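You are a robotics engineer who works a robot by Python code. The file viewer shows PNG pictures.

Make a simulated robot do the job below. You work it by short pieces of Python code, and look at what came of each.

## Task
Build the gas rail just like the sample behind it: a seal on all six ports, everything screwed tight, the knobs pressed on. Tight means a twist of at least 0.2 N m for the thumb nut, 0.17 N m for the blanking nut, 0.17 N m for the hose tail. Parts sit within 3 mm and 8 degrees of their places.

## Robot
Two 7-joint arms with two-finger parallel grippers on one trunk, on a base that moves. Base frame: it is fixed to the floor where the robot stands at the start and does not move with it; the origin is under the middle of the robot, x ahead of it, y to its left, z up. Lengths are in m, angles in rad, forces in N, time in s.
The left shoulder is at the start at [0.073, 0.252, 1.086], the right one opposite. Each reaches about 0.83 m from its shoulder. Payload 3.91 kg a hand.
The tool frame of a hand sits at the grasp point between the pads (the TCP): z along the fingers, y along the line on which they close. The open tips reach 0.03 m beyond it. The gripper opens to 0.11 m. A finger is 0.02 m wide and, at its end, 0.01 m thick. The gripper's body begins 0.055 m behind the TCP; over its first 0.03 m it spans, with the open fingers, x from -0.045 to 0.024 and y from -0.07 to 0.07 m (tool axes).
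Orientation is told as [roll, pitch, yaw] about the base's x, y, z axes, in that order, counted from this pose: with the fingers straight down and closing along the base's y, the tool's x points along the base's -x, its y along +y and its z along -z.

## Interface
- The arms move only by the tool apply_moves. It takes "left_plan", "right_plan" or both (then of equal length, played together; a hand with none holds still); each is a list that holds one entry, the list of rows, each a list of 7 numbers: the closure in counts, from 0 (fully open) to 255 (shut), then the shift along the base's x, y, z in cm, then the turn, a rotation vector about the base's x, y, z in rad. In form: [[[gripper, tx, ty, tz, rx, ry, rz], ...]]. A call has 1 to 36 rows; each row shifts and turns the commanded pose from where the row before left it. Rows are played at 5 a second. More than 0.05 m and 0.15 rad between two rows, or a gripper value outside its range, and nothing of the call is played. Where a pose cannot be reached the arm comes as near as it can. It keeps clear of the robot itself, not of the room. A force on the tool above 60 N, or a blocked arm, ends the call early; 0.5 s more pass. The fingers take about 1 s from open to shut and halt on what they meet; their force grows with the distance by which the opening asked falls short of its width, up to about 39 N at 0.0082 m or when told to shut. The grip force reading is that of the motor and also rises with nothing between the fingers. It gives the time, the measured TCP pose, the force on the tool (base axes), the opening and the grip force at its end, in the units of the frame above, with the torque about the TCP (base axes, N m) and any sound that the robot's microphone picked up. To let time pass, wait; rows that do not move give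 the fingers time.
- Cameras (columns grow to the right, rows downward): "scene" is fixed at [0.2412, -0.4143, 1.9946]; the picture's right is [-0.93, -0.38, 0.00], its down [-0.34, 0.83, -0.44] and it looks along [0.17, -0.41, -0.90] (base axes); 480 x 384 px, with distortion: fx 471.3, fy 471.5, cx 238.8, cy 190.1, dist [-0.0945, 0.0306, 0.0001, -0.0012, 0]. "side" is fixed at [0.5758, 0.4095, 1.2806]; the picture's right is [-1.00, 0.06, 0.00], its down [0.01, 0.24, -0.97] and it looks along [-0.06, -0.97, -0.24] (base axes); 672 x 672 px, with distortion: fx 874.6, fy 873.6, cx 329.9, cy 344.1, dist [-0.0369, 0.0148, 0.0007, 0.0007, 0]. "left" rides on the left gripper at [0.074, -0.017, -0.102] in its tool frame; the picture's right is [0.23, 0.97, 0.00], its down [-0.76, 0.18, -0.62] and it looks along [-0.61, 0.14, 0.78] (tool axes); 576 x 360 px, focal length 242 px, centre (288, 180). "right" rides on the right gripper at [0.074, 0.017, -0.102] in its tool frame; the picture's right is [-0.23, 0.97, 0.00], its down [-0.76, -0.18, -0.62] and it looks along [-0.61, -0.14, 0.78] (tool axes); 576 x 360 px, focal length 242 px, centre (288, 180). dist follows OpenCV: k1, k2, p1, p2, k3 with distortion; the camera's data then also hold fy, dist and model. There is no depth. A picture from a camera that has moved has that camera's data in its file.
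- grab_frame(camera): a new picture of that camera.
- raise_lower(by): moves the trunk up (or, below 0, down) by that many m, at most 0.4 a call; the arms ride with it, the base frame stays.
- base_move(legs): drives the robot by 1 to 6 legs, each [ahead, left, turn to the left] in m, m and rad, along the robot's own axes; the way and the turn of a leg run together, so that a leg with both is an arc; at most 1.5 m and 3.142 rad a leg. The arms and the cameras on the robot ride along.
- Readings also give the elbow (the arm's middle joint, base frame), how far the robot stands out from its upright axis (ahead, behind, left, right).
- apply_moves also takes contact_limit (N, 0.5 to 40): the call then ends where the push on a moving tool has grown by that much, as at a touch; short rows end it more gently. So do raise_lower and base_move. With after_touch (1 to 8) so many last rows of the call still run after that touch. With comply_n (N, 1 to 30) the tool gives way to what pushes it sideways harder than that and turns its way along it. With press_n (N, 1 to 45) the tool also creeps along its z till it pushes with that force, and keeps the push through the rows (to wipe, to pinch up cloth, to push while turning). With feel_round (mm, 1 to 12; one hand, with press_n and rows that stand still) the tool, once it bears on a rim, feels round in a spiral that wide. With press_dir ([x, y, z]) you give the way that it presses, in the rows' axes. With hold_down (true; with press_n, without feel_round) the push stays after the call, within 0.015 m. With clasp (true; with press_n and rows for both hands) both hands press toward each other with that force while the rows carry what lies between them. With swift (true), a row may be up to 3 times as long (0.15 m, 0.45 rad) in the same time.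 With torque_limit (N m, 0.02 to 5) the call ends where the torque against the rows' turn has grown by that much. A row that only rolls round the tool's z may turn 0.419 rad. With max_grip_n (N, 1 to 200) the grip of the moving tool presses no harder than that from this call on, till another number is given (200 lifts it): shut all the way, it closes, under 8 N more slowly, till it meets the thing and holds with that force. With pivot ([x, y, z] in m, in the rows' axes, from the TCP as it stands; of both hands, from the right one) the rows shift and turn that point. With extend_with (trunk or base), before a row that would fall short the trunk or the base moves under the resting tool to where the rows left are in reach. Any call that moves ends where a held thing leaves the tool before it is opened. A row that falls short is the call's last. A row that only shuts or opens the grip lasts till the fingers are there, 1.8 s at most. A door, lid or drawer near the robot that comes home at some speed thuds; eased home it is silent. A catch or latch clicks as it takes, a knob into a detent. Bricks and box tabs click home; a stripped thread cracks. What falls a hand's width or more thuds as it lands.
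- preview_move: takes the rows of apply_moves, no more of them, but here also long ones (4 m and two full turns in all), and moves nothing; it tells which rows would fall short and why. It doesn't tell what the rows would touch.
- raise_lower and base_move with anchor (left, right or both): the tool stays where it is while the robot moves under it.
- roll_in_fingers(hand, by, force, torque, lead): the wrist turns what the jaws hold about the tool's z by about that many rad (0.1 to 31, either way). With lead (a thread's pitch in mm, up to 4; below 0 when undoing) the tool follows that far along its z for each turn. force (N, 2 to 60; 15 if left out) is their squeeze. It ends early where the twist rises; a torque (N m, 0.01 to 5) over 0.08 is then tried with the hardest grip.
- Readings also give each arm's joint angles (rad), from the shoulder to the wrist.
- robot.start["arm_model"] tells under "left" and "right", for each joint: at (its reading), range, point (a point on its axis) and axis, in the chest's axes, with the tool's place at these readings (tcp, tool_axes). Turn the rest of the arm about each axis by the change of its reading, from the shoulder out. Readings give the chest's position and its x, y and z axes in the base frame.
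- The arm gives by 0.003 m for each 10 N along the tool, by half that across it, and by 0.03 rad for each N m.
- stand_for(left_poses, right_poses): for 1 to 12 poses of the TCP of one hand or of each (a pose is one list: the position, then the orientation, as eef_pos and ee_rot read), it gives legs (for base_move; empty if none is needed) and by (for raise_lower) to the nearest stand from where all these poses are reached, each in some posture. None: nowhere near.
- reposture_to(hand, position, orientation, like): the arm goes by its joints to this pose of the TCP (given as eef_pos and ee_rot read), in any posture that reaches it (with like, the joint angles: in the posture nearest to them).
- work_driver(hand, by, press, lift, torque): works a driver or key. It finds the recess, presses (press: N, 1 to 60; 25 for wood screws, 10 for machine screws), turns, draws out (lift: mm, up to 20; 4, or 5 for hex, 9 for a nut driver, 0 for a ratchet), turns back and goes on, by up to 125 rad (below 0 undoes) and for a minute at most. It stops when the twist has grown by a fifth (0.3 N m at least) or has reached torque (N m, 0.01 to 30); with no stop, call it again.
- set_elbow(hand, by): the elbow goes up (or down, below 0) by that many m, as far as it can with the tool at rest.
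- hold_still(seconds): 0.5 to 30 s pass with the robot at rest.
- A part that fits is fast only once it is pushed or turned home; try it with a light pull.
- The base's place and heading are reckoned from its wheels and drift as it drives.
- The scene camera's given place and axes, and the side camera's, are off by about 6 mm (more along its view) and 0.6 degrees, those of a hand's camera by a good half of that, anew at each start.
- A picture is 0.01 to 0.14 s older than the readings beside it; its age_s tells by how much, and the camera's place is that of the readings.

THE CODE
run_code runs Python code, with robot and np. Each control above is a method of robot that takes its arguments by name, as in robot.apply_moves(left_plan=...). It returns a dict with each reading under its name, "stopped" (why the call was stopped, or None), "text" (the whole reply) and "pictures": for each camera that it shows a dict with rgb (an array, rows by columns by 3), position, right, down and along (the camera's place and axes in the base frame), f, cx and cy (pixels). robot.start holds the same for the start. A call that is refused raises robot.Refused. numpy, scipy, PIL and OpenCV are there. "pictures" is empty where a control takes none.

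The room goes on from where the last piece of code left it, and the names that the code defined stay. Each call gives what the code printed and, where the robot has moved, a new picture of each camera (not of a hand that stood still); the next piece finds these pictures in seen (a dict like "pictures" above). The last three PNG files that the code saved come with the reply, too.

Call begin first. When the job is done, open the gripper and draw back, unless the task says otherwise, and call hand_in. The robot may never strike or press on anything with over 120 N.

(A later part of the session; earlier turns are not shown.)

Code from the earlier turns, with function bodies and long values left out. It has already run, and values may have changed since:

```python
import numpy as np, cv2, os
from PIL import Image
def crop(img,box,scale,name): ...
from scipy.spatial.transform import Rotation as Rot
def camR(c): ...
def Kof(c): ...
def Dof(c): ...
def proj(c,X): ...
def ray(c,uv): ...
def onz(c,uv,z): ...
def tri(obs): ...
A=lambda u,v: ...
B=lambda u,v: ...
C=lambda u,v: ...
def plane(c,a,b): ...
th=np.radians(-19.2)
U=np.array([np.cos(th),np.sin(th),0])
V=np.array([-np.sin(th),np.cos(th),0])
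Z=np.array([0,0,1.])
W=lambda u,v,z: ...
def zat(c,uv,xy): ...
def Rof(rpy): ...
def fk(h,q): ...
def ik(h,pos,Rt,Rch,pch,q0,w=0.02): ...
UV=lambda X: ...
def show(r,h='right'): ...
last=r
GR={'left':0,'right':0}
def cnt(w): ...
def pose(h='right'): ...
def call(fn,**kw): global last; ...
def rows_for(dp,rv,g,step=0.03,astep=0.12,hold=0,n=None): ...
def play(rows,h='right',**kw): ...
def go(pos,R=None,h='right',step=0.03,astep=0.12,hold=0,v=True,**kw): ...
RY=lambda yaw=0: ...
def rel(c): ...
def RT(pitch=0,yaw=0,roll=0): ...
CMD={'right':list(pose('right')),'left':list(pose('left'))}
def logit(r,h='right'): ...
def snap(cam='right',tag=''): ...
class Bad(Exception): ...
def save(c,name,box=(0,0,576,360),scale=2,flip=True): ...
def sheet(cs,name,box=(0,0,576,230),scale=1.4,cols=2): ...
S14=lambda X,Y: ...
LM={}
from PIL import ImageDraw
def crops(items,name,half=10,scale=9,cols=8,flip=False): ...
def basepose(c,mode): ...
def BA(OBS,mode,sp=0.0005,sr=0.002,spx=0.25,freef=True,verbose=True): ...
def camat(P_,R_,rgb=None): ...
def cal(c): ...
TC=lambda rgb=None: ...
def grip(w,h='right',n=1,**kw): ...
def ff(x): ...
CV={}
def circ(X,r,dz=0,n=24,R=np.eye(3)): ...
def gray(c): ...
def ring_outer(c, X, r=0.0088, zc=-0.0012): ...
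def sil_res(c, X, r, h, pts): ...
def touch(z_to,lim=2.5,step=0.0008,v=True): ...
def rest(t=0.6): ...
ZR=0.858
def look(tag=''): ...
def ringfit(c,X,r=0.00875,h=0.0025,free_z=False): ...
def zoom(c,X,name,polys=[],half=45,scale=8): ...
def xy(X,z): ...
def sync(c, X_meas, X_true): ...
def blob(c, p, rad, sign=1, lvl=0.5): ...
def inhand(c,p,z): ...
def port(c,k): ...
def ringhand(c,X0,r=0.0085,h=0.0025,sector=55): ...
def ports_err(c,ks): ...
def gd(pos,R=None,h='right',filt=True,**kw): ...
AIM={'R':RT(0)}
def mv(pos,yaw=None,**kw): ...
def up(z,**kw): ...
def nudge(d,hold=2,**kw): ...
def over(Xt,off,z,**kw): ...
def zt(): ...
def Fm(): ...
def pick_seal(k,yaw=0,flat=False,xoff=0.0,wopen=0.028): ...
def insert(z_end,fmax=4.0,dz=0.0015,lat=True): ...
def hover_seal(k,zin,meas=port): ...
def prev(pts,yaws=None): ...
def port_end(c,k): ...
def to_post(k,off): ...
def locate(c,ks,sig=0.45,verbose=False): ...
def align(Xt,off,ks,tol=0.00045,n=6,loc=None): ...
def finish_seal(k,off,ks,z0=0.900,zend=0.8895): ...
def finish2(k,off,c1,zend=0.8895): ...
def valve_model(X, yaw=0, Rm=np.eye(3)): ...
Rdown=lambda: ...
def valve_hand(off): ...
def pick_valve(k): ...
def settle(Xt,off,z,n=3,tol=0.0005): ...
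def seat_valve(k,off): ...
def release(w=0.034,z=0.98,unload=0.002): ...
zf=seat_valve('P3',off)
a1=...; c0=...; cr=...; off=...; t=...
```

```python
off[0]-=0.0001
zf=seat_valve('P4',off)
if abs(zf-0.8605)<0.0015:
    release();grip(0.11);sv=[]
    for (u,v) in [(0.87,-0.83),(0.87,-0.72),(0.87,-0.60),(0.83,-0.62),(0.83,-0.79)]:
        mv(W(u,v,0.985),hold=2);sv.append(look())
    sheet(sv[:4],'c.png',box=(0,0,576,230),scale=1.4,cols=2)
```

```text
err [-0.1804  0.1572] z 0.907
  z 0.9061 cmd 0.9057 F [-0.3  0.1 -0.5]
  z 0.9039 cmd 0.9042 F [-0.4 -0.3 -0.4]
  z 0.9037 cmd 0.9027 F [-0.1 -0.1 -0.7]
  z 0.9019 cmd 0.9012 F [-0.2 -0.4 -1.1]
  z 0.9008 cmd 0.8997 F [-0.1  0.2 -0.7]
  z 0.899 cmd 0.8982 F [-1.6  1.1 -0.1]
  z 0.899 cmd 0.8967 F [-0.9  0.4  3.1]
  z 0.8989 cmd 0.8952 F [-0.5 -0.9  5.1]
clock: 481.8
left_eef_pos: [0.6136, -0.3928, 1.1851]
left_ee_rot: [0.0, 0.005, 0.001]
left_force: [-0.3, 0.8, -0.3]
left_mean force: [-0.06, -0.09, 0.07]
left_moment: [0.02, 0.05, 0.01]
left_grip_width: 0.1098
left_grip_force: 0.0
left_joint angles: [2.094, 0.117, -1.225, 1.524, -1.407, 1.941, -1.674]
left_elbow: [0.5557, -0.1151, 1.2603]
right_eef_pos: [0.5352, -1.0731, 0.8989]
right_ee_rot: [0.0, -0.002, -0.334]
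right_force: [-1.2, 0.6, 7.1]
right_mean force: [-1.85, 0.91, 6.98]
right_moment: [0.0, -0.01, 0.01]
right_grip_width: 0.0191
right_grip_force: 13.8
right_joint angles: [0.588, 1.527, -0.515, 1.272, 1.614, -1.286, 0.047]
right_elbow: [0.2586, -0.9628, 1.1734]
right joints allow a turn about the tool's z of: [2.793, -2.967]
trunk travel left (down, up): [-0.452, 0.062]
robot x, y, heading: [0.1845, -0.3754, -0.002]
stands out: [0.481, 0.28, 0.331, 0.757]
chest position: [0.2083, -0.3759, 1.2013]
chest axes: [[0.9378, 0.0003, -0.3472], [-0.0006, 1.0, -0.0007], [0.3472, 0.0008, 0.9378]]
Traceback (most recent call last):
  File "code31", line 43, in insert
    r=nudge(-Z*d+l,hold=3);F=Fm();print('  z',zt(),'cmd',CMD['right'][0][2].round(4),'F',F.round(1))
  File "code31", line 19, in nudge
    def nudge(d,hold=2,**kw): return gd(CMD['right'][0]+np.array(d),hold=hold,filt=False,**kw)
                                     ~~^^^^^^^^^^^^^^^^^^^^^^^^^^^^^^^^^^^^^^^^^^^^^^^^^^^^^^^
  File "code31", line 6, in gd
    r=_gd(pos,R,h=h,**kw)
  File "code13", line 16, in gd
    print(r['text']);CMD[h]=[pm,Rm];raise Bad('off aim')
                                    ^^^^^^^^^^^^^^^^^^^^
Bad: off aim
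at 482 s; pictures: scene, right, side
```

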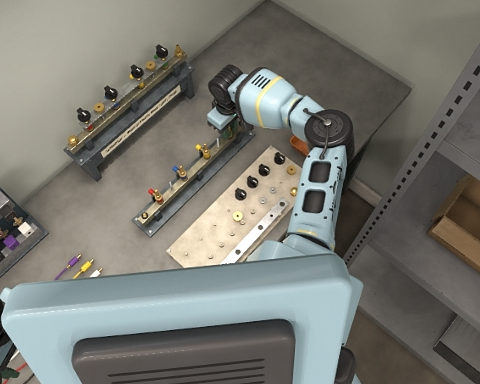

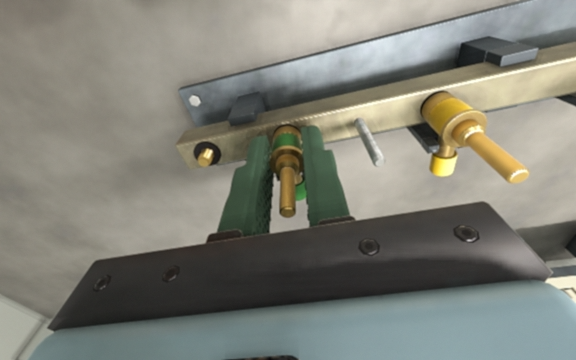

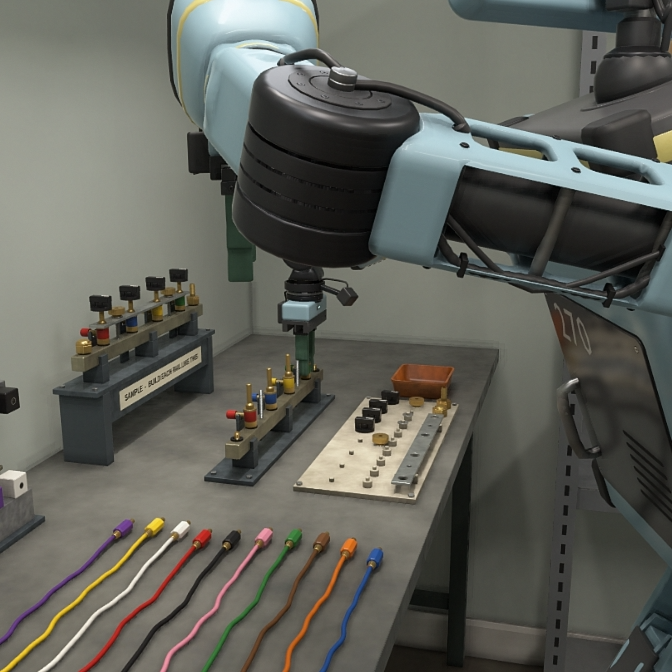

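```python
CMD['right']=[xy(pose()[0],0.8937),RT(0)]
nudge(Z*0.003,hold=3);print(Fm(),zt());c2=look()
crops([(c2,proj(TC(),[0,0,0.022]),'',[proj(c2,circ(xy(LM['P4'],ZR+0.002),.0087))])],'a.png',half=45,scale=8,cols=1,flip=True)
sd=snap('side');crops([(sd,proj(sd,LM['P4'])+[5,0],'')],'b.png',half=40,scale=8,cols=1)
```

```text
[ 0.362  -0.5834  3.12  ] 0.8989
at 483 s; pictures: scene, side, a.png, b.png
```

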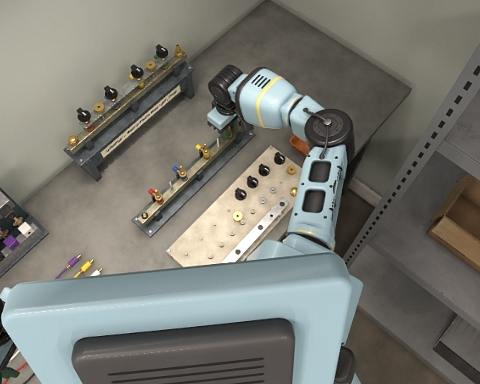

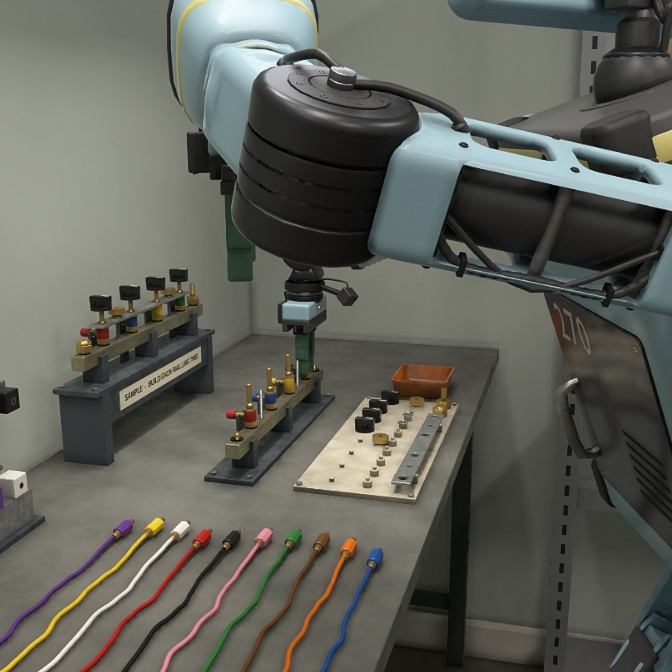

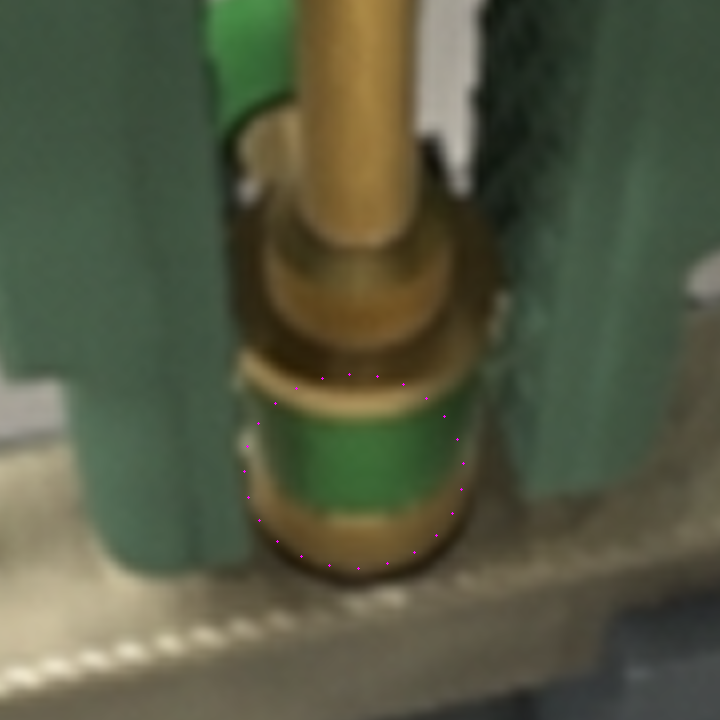

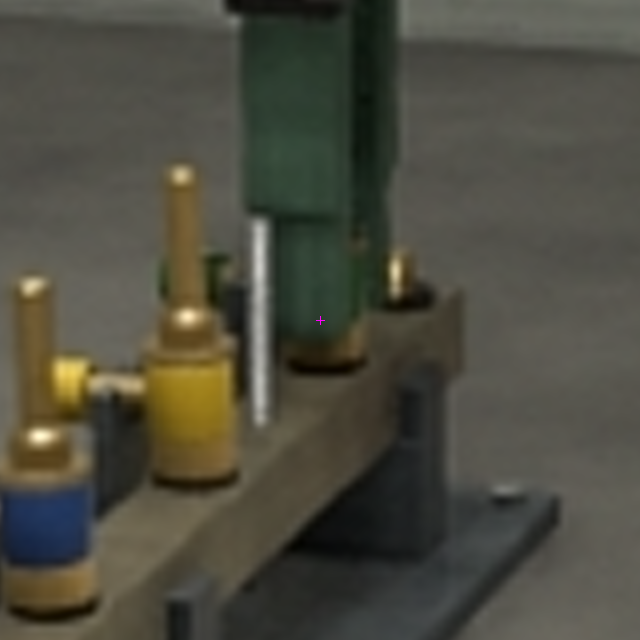

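```python
release(unload=0.0012);grip(0.11);sv=[]
for (u,v) in [(0.88,-0.83),(0.88,-0.72),(0.88,-0.60),(0.84,-0.62),(0.84,-0.79)]:
    mv(W(u,v,0.985),hold=2);sv.append(look())
it=[]
for k,cs in [('P1',(2,3)),('P2',(1,3)),('P3',(1,4)),('P4',(0,4))]:
    for j in cs:
        c=sv[j];X=xy(LM[k],0.8605);it.append((c,proj(c,X+Z*0.035+U*0.003),k,[proj(c,valve_model(X))]))
crops(it,'a.png',half=42,scale=5,cols=4,flip=True)
sd=snap('side');crops([(sd,proj(sd,W(0.859,-0.68,0.875)),'')],'c.png',half=60,scale=8,cols=1)
```

```text
t 484.2 stop None | uvz [ 0.8584 -0.8374  0.8989] rot [0.001, -0.002, -0.345] F [0.5, 0.4, 0.7] M [-0.01, 0.02, 0.0] w 0.0342 gf 0.1 elb [ 0.56  -0.823  1.174]
t 487.9 stop None | uvz [ 0.8591 -0.8375  0.9799] rot [0.003, 0.0, -0.345] F [-0.1, 0.1, -0.3] M [-0.02, -0.01, -0.01] w 0.1098 gf 0.0 elb [ 0.552 -0.825  1.216]
at 494 s; pictures: scene, right, side, a.png, c.png
```

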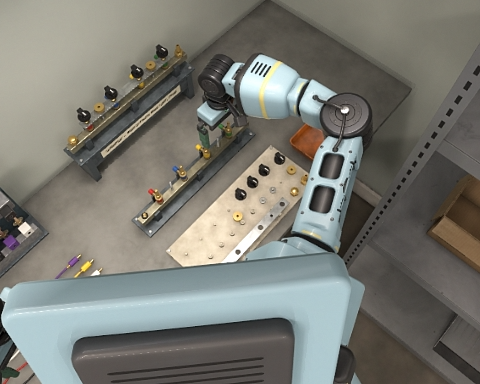

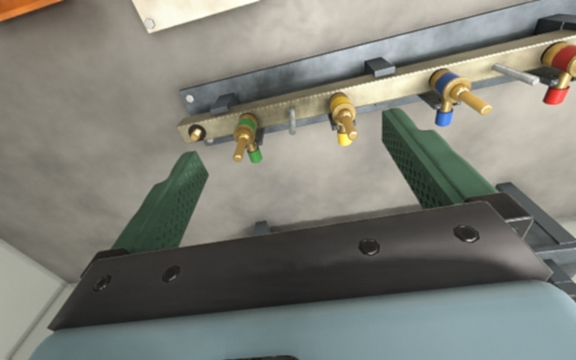

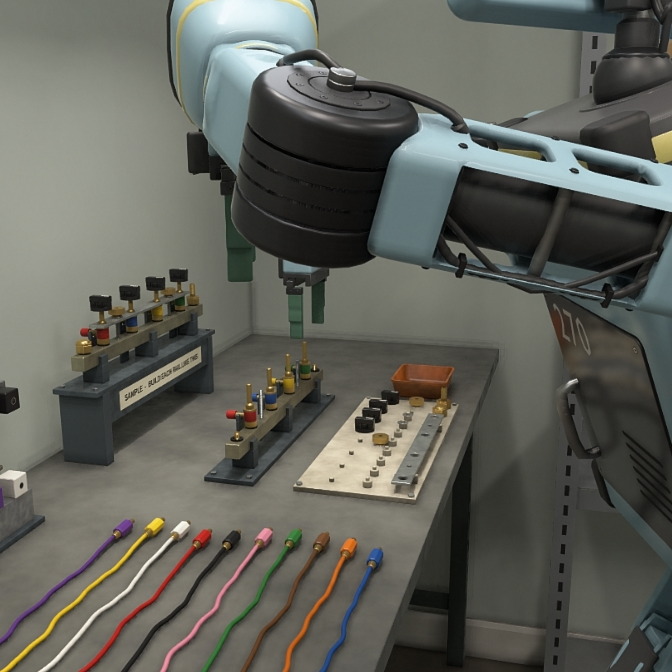

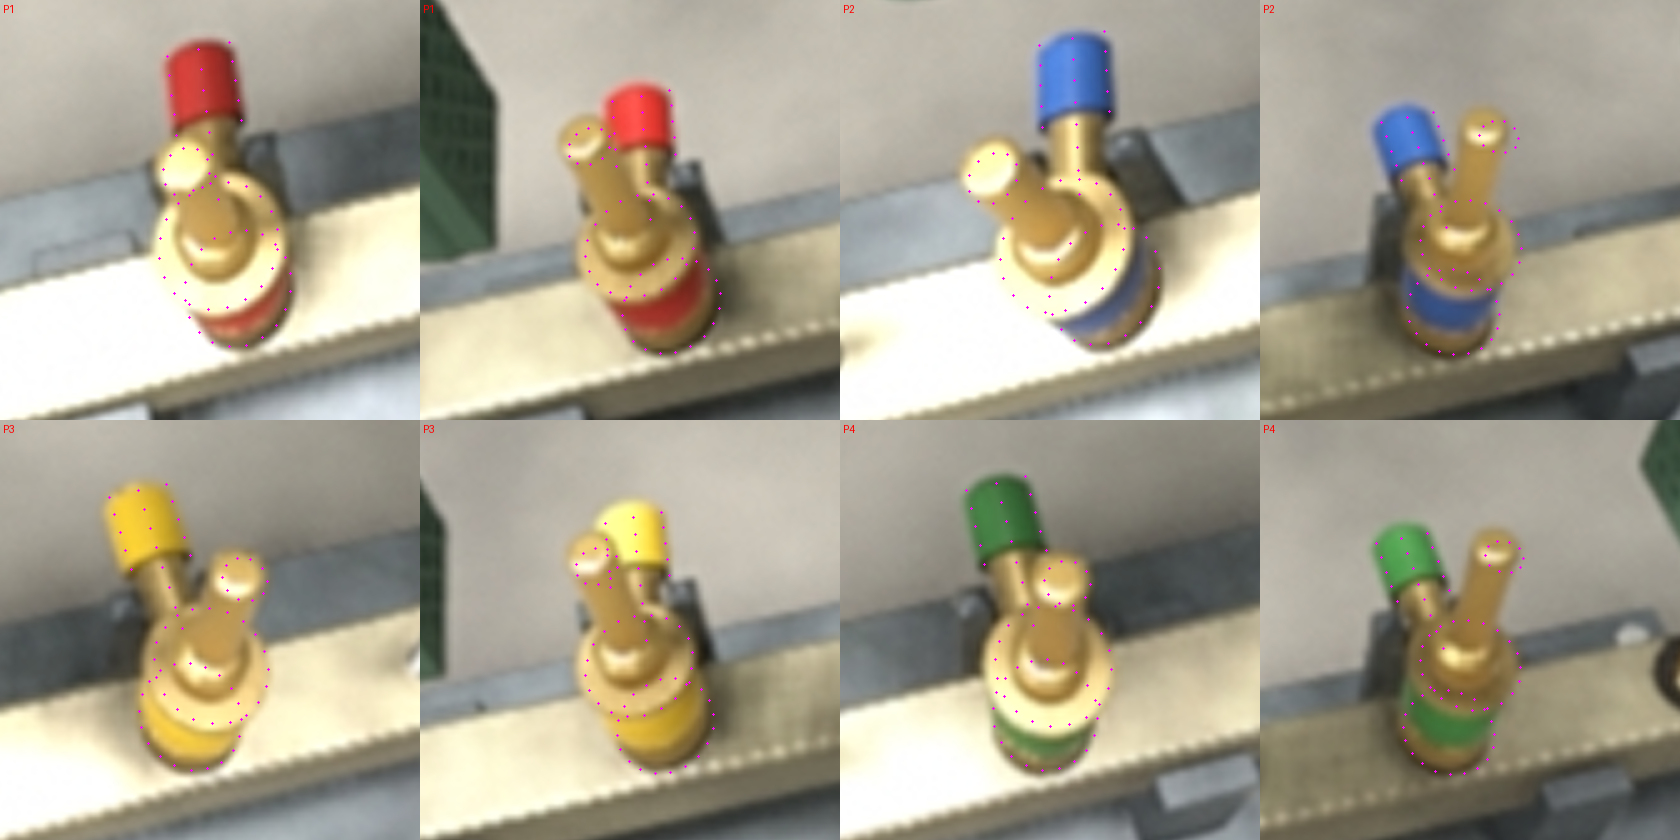

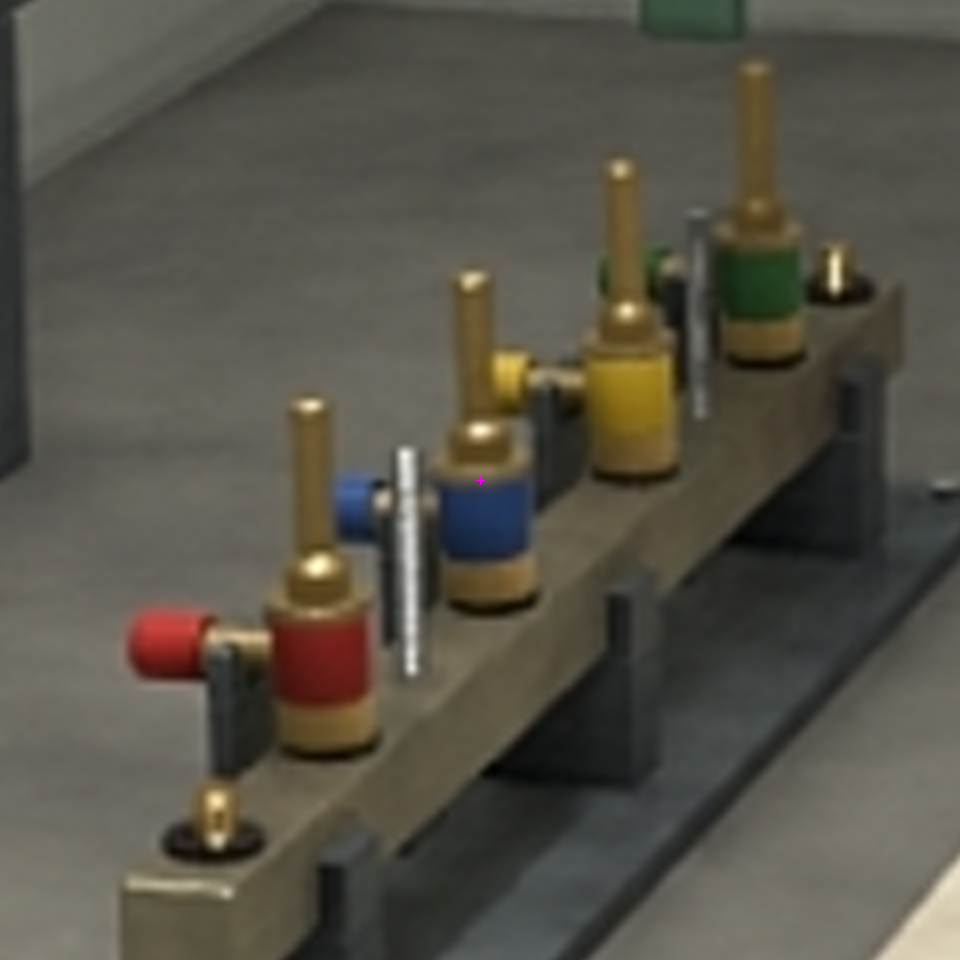

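```python
it=[]
for k,i,r_ in [('H2',31,.007),('h1',31,.0035),('H3',32,.007),('h2',32,.0035),('H4',33,.007),('h2',33,.0035)]:
    c=CV[i];X=xy(LM[k],0.8235)
    edges=[X+U*a+V*t for a in(-.012,.012) for t in np.linspace(-.015,.015,13)]
    it.append((c,proj(c,X),k,[proj(c,circ(X,r_)),proj(c,edges)]))
for k,i in [('S0',14),('S1',12)]:
    c=CV[i];it.append((c,proj(c,LM[k]),k,[proj(c,circ(LM[k],.003,n=16))]))
crops(it,'a.png',half=26,scale=8,cols=4,flip=True)
Bc=W(0.622,-0.6513,0)
for yw in (np.pi/2,-np.pi/2):
    prev([W(0.70,-0.70,0.98),W(0.66,-0.66,0.92),xy(Bc,0.895),xy(Bc,0.845),xy(Bc,0.90),W(0.68,-0.68,0.92),W(0.75,-0.70,0.98),W(0.859,-0.702,0.98),W(0.859,-0.702,0.91)],[yw]*9)
print(last['right_joint angles'],last['right joints allow a turn about the tool\'s z of'])
```

```text
every row is in reach
every row is in reach
[0.714, 1.738, -0.592, 1.553, 1.735, -1.353, 0.222] [2.793, -3.142]
at 494 s; pictures: scene, side, a.png
```

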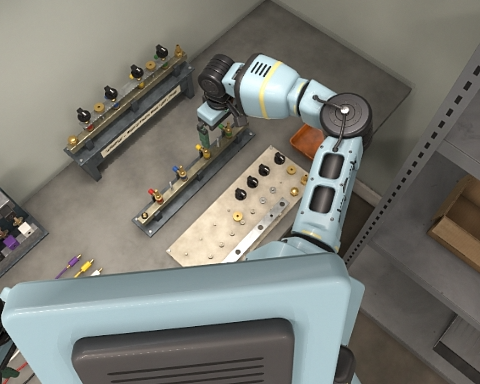

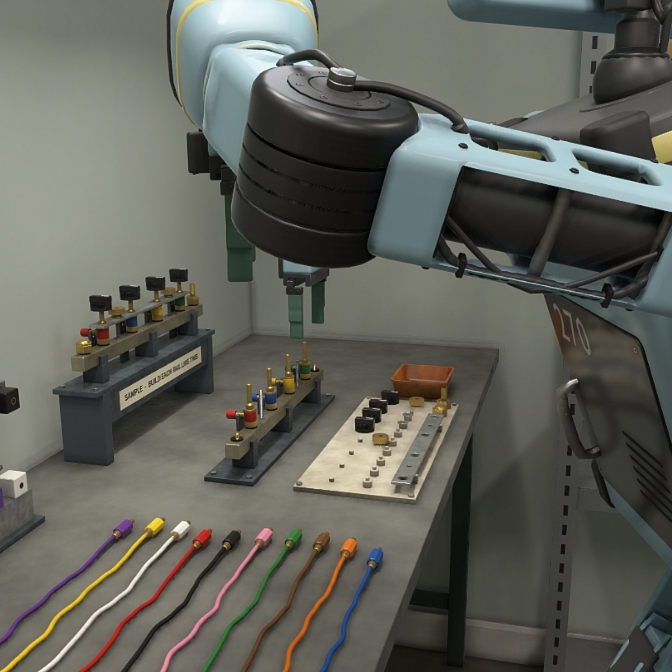

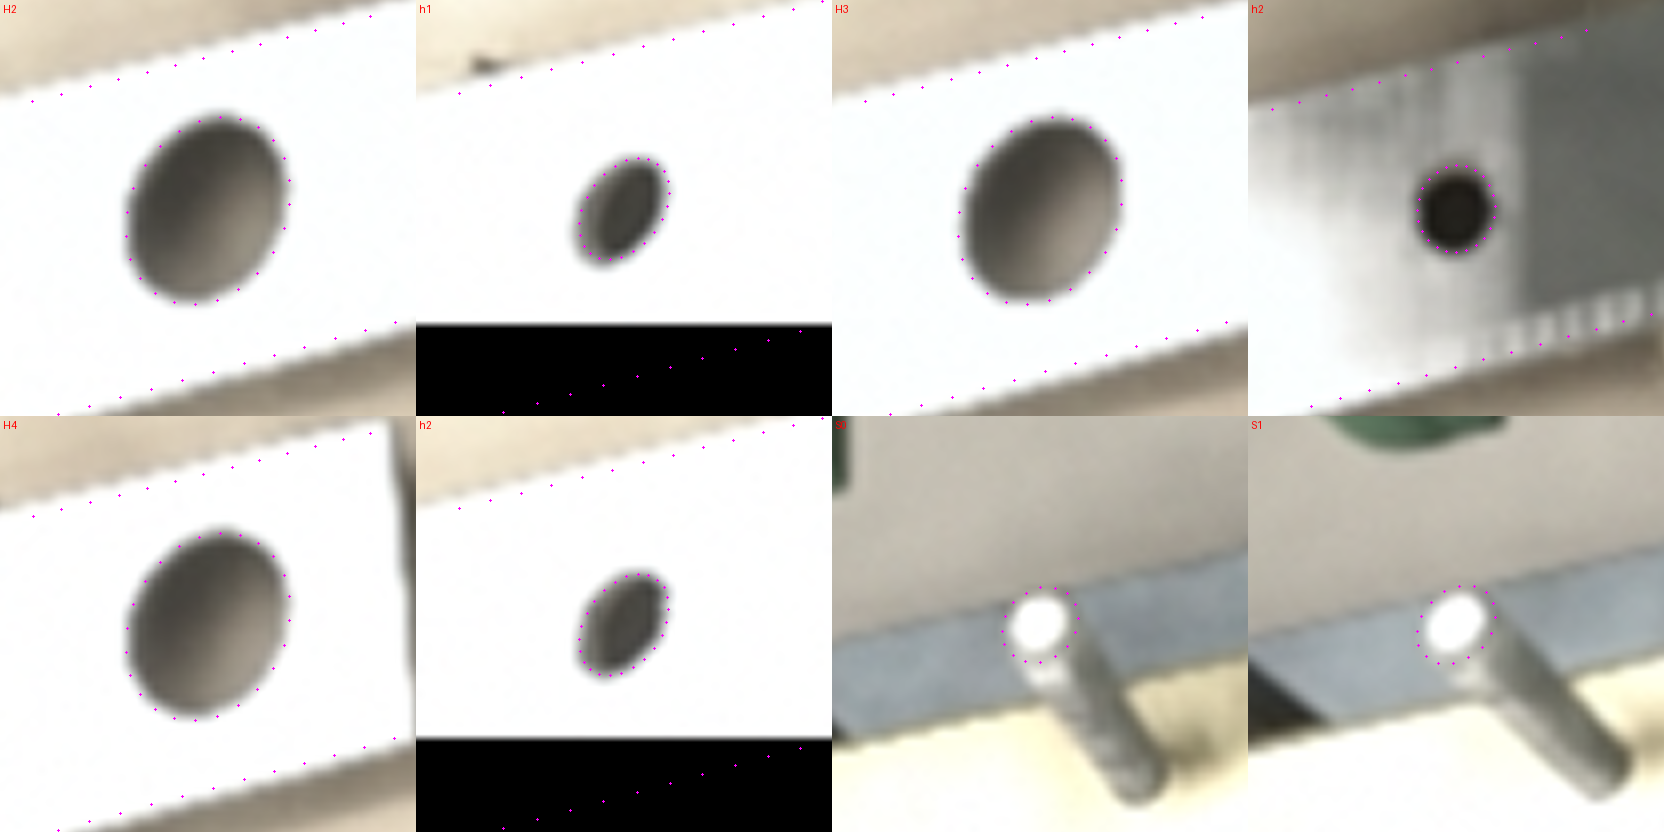

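```python
Bc=W(0.6220,-0.6513,0.8235)
def bar_model(X,R):
    pts=[circ([0,v,0],r_,n=24 if r_>0.005 else 12) for v,r_ in[(-.135,.0072),(-.045,.0072),(.045,.0072),(.135,.0072),(-.09,.00375),(.09,.00375)]]
    pts.append(np.array([[a,t,0] for a in(-.0125,.0125) for t in np.linspace(-.147,.147,99)]))
    return np.vstack(pts)@R.T+X
RB=Rot.from_euler('z',th+0.0018).as_matrix()
def ov(c,polys,name,box=(160,0,420,240),scale=4):
    x0,y0,x1,y1=box
    im=Image.fromarray(c['rgb']).crop(box).resize(((x1-x0)*scale,(y1-y0)*scale),Image.BICUBIC);d=ImageDraw.Draw(im)
    for p in polys:
        p=np.atleast_2d(p);m=((p-c['position'])@c['along'])>0.03
        for x,y in np.atleast_2d(proj(c,p[m])): 
            x=(x+.5-x0)*scale;y=(y+.5-y0)*scale;d.ellipse([x-1,y-1,x+1,y+1],fill=(255,0,255))
    im=im.rotate(180)
    if name: im.save(name)
    return im
GR['right']=cnt(0.040)
mv(W(0.70,-0.70,0.98),np.pi/2);mv(W(0.66,-0.66,0.92));mv(xy(Bc,0.89));c0=settle(Bc,np.zeros(3),0.865);show(last)
ov(c0,[bar_model(Bc,RB)],'a.png')
```

```text
err [ 0.0827 -0.0369] z 0.8641
t 501.3 stop None | uvz [ 0.6227 -0.6509  0.8641] rot [0.001, 0.006, 1.236] F [-0.2, -0.1, 0.2] M [0.05, -0.05, -0.02] w 0.04 gf 0.1 elb [ 0.505 -0.831  1.278]
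at 501 s; pictures: scene, right, side, a.png
```

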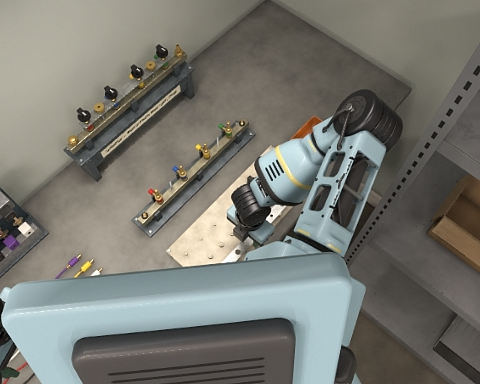

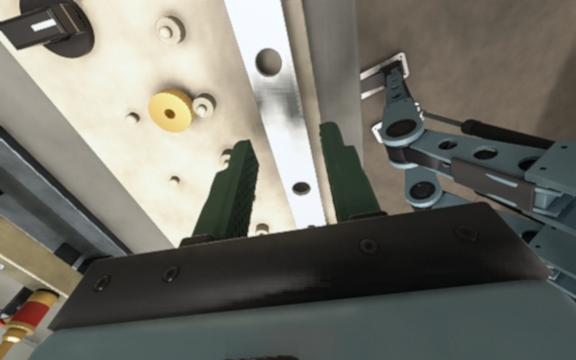

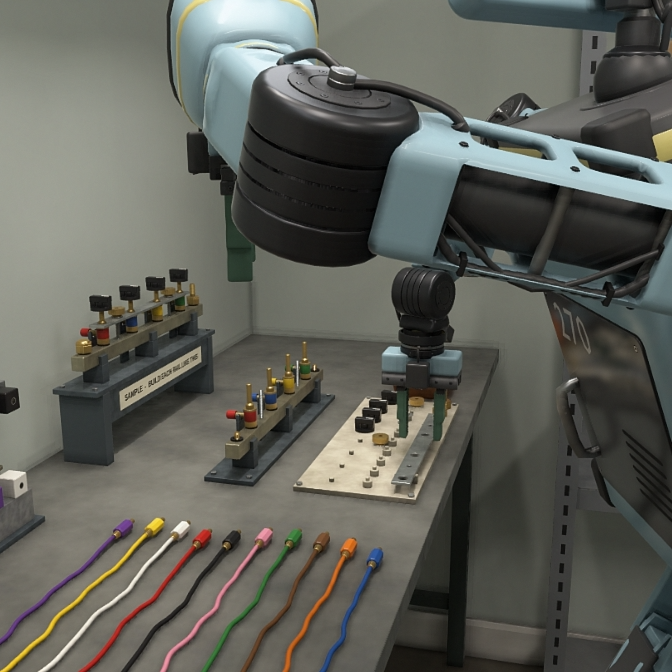

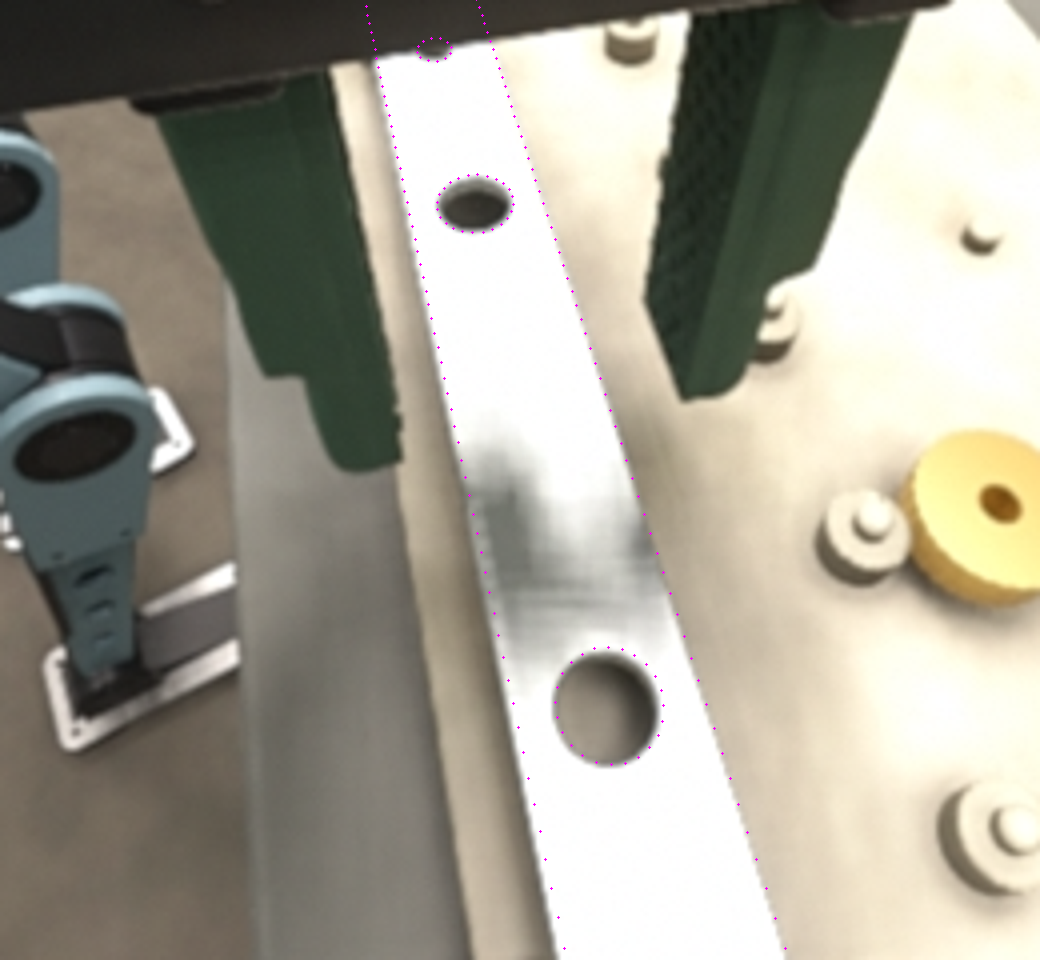

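```python
c0=settle(Bc,np.zeros(3),0.8455);print(Fm())
grip(0.0,max_grip_n=30,n=3);c1=look();print(Fm())
offB=c1['R'].T@(Bc-c1['P']);RBh=c1['R'].T@RB;print(offB*1000)
nudge(Z*0.004,hold=2);print(Fm());nudge(Z*0.012,step=0.003,hold=2);print(Fm());up(0.895,step=0.01,hold=2);show(last)
mv(W(0.70,-0.68,0.91),step=0.015);mv(W(0.76,-0.70,0.99),step=0.015,hold=2);c2=look();show(last)
t=TC(c2['rgb'])
i1=ov(c1,[bar_model(Bc,RB)],None,box=(200,0,380,240));i2=ov(t,[bar_model(offB,RBh)],None,box=(200,0,380,240))
S=Image.new('RGB',(1440,960));S.paste(i1,(0,0));S.paste(i2,(720,0));S.save('a.png')
```

```text
err [-0.4077  0.8626] z 0.845
  err [ 0.9285 -0.0635] z 0.845
  err [ 0.3131 -0.2394] z 0.8451
[-0.3482  0.027   0.07  ]
t 505.2 stop None | uvz [ 0.6219 -0.6512  0.8451] rot [-0.004, -0.006, 1.235] F [-0.6, 0.1, -0.6] M [0.01, -0.02, 0.01] w 0.0255 gf 26.5 elb [ 0.513 -0.834  1.261]
[0.1384 0.0588 0.39  ]
[ 0.6027 -0.1043 21.6398]
[-0.2616 -0.0699 -2.74  ]
[-0.3367 -0.1278 -2.28  ]
t 508.7 stop None | uvz [ 0.6237 -0.6498  0.8944] rot [0.0, 0.003, 1.234] F [-0.6, 0.5, -2.1] M [0.02, 0.0, 0.02] w 0.0255 gf 26.8 elb [ 0.491 -0.83   1.297]
t 512.2 stop None | uvz [ 0.7612 -0.6989  0.9892] rot [0.0, 0.003, 1.234] F [-0.6, -0.3, -2.5] M [0.0, 0.01, 0.01] w 0.0255 gf 26.9 elb [ 0.502 -0.833  1.283]
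at 512 s; pictures: scene, right, side, a.png
```

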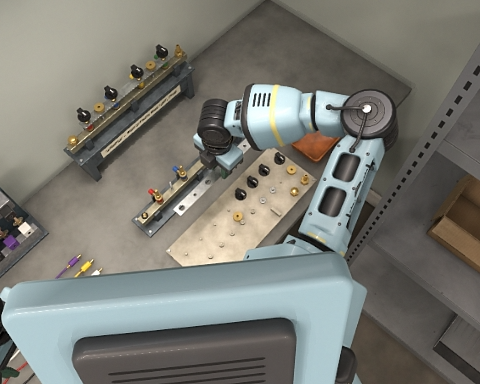

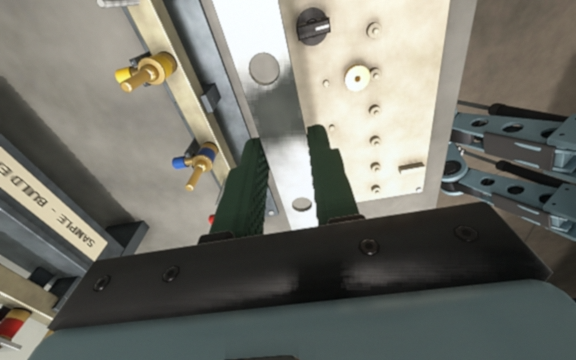

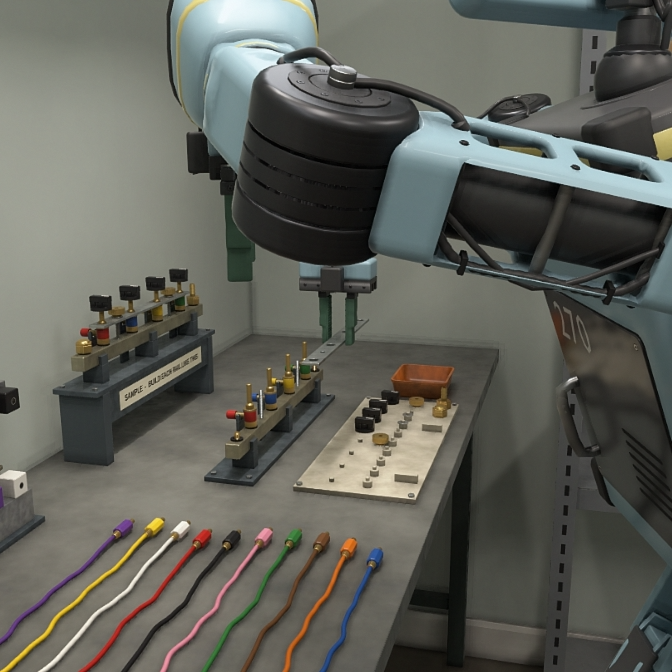

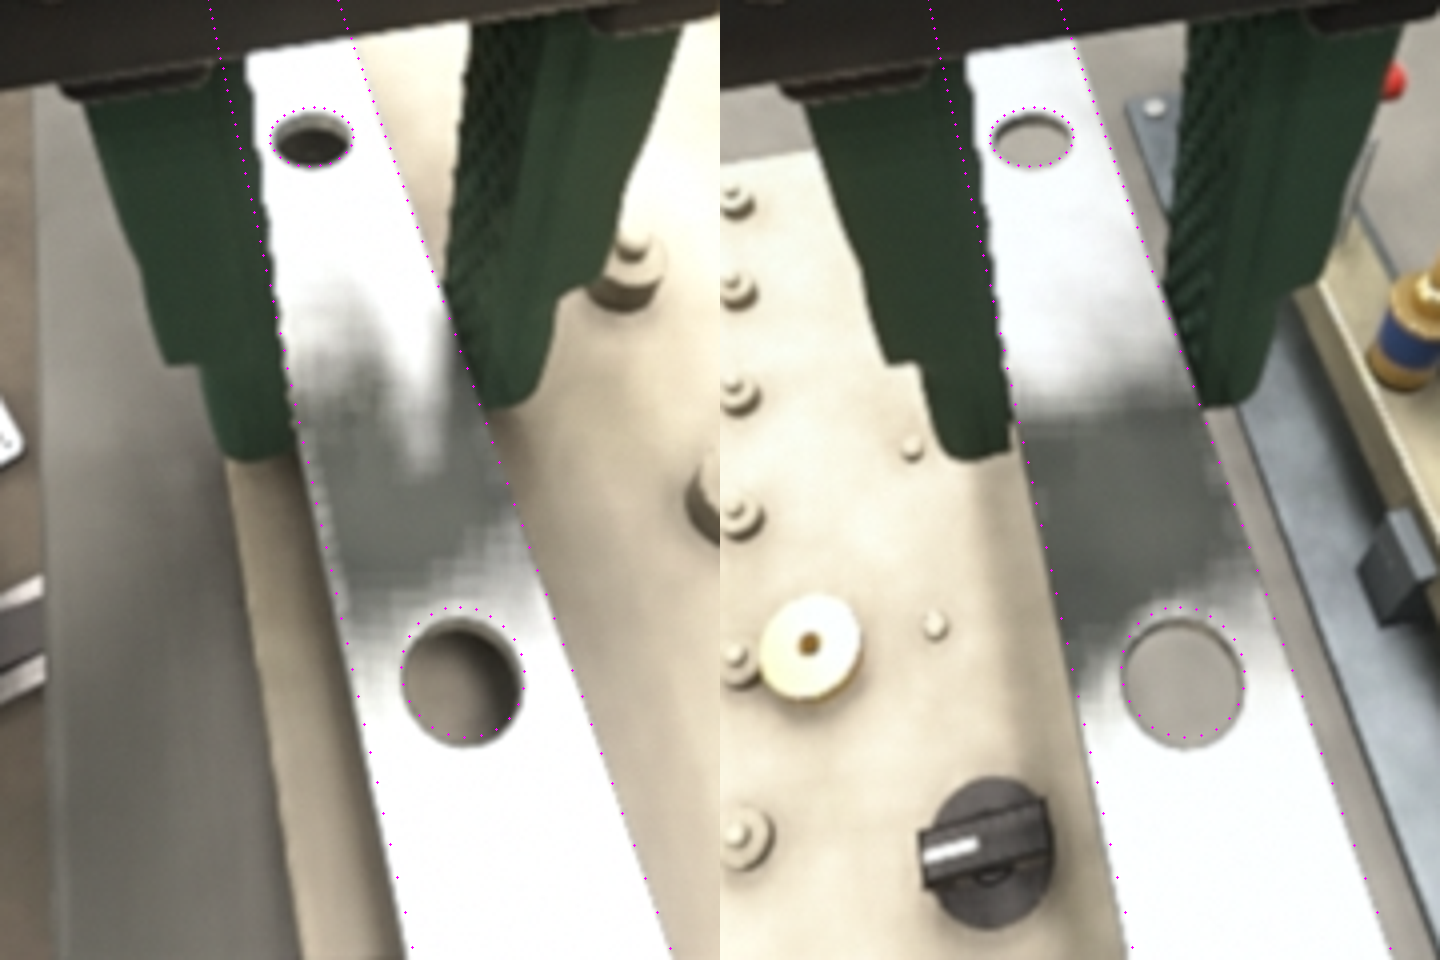

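```python
offB=offB+np.array([0.0011,0,0])
Rc0=(LM['P2']+LM['P3']+LM['S0']+LM['S1'])/4;print(UV(Rc0))
AIM['R']=RB@RBh.T
over(Rc0,offB,0.99,step=0.015);c0=settle(Rc0,offB,0.958);show(last)
def stems(): return [circ(xy(LM[k],0.9245),.003,n=10) for k in('P1','P2','P3','P4')]
ov(c0,stems()+[bar_model(c0['P']+c0['R']@offB,c0['R']@RBh)],'a.png',box=(200,0,380,240))
sd=snap('side');crops([(sd,proj(sd,W(0.859,-0.68,0.905)),'')],'c.png',half=65,scale=8,cols=1)
```

```text
[ 0.8588 -0.7019  0.8847]
  err [-0.5739 -0.5918] z 0.9571
  err [-0.1251 -0.0098] z 0.9582
t 516.2 stop None | uvz [ 0.859  -0.6996  0.9578] rot [-0.004, -0.003, 1.234] F [0.3, -0.7, -2.0] M [0.01, 0.0, 0.03] w 0.0255 gf 26.8 elb [ 0.571 -0.817  1.168]
at 516 s; pictures: scene, right, side, a.png, c.png
```

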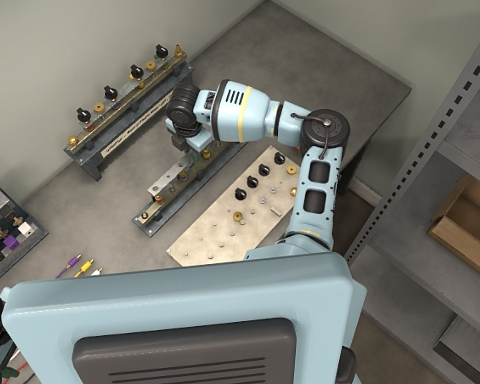

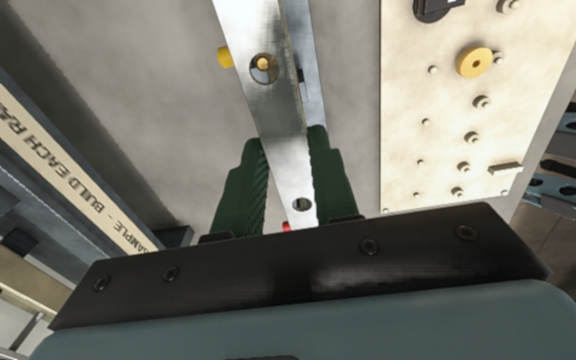

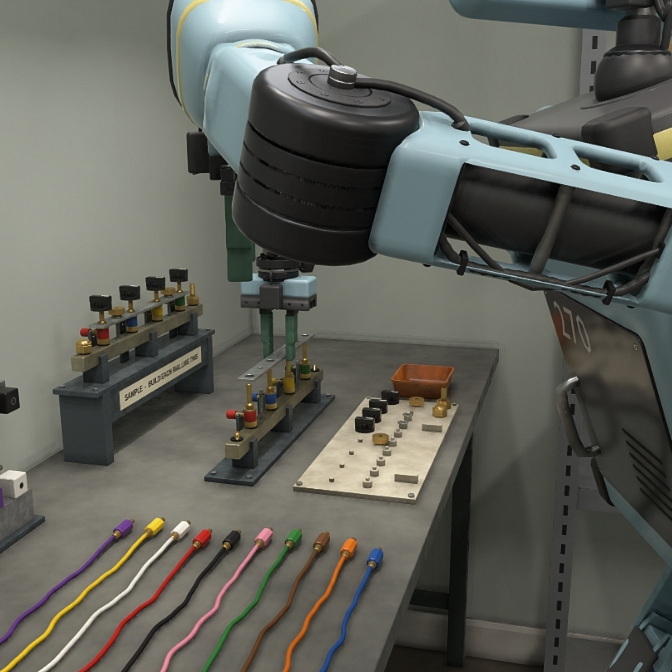

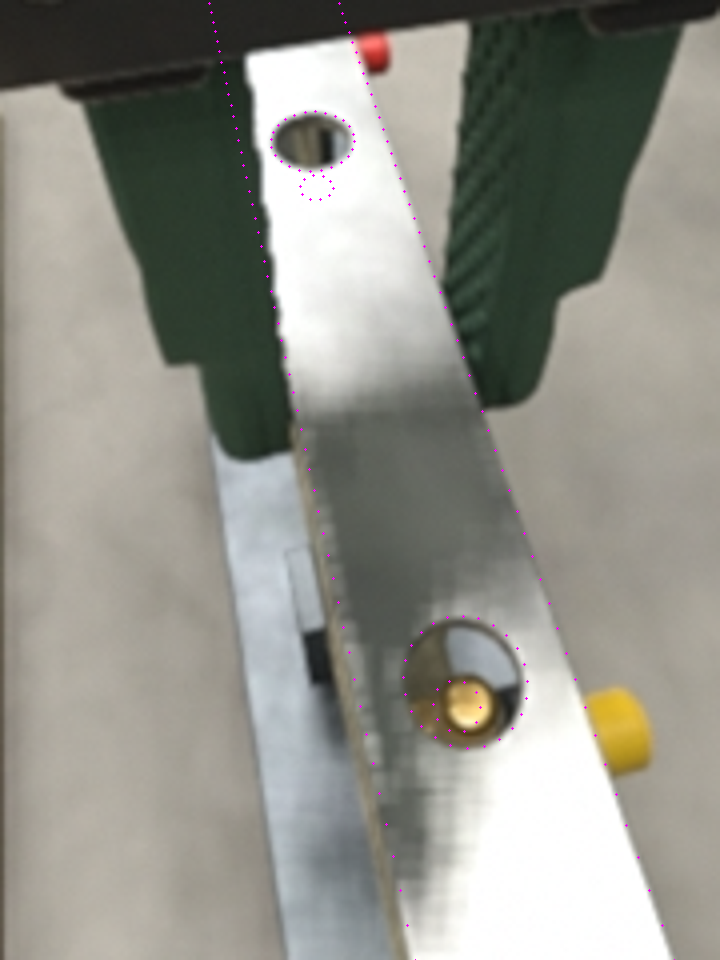

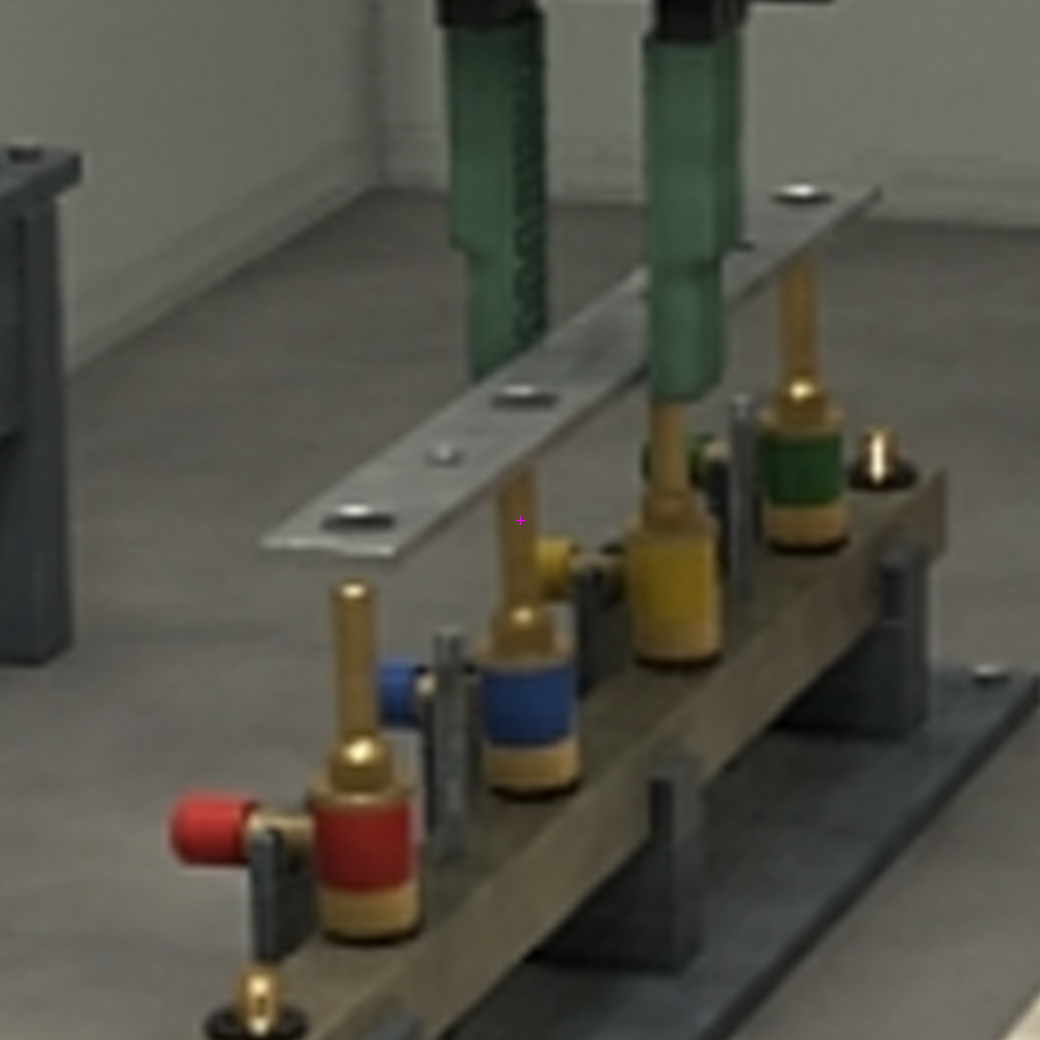

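```python
r=touch(0.933,lim=2.5,step=0.002);print(r['stopped'],zt())
if not r['stopped']:
    c0=settle(Rc0+U*0.0003,offB,0.931);print(Fm())
    ok=insert(0.905,fmax=2.0,dz=0.002);print(ok,'bar top',zt()-offB[2],last['right_moment'])
c1=look()
ov(c1,stems(),'a.png',box=(200,0,380,240))
sd=snap('side');crops([(sd,proj(sd,W(0.859,-0.68,0.89)),'')],'c.png',half=65,scale=8,cols=1)
```

```text
None 0.9334
  err [-0.6046  0.1675] z 0.9306
  err [ 0.0233 -0.1746] z 0.9305
[ 0.0423 -0.0911 -2.15  ]
  z 0.9286 cmd 0.929 F [ 0.   0.3 -2.4]
  z 0.9262 cmd 0.927 F [ 0.3 -0.4 -2.4]
  z 0.9255 cmd 0.925 F [-0.   0.2 -2.1]
  z 0.9229 cmd 0.923 F [-0.2 -0.3 -1.9]
  z 0.9223 cmd 0.921 F [-0.3  0.3 -2.2]
  z 0.919 cmd 0.919 F [-0.2  0.3 -2.5]
  z 0.9174 cmd 0.917 F [ 0.4  0.1 -2.3]
  z 0.9154 cmd 0.915 F [ 0.3 -0.1 -2.4]
  z 0.9125 cmd 0.913 F [-0.3 -0.3 -2.3]
  z 0.9122 cmd 0.911 F [-0.   0.3  1.8]
  z 0.9121 cmd 0.909 F [-0.4  0.   6.1]
False bar top 0.8904601617363672 [-0.02, 0.06, -0.01]
at 531 s; pictures: scene, right, side, a.png, c.png
```

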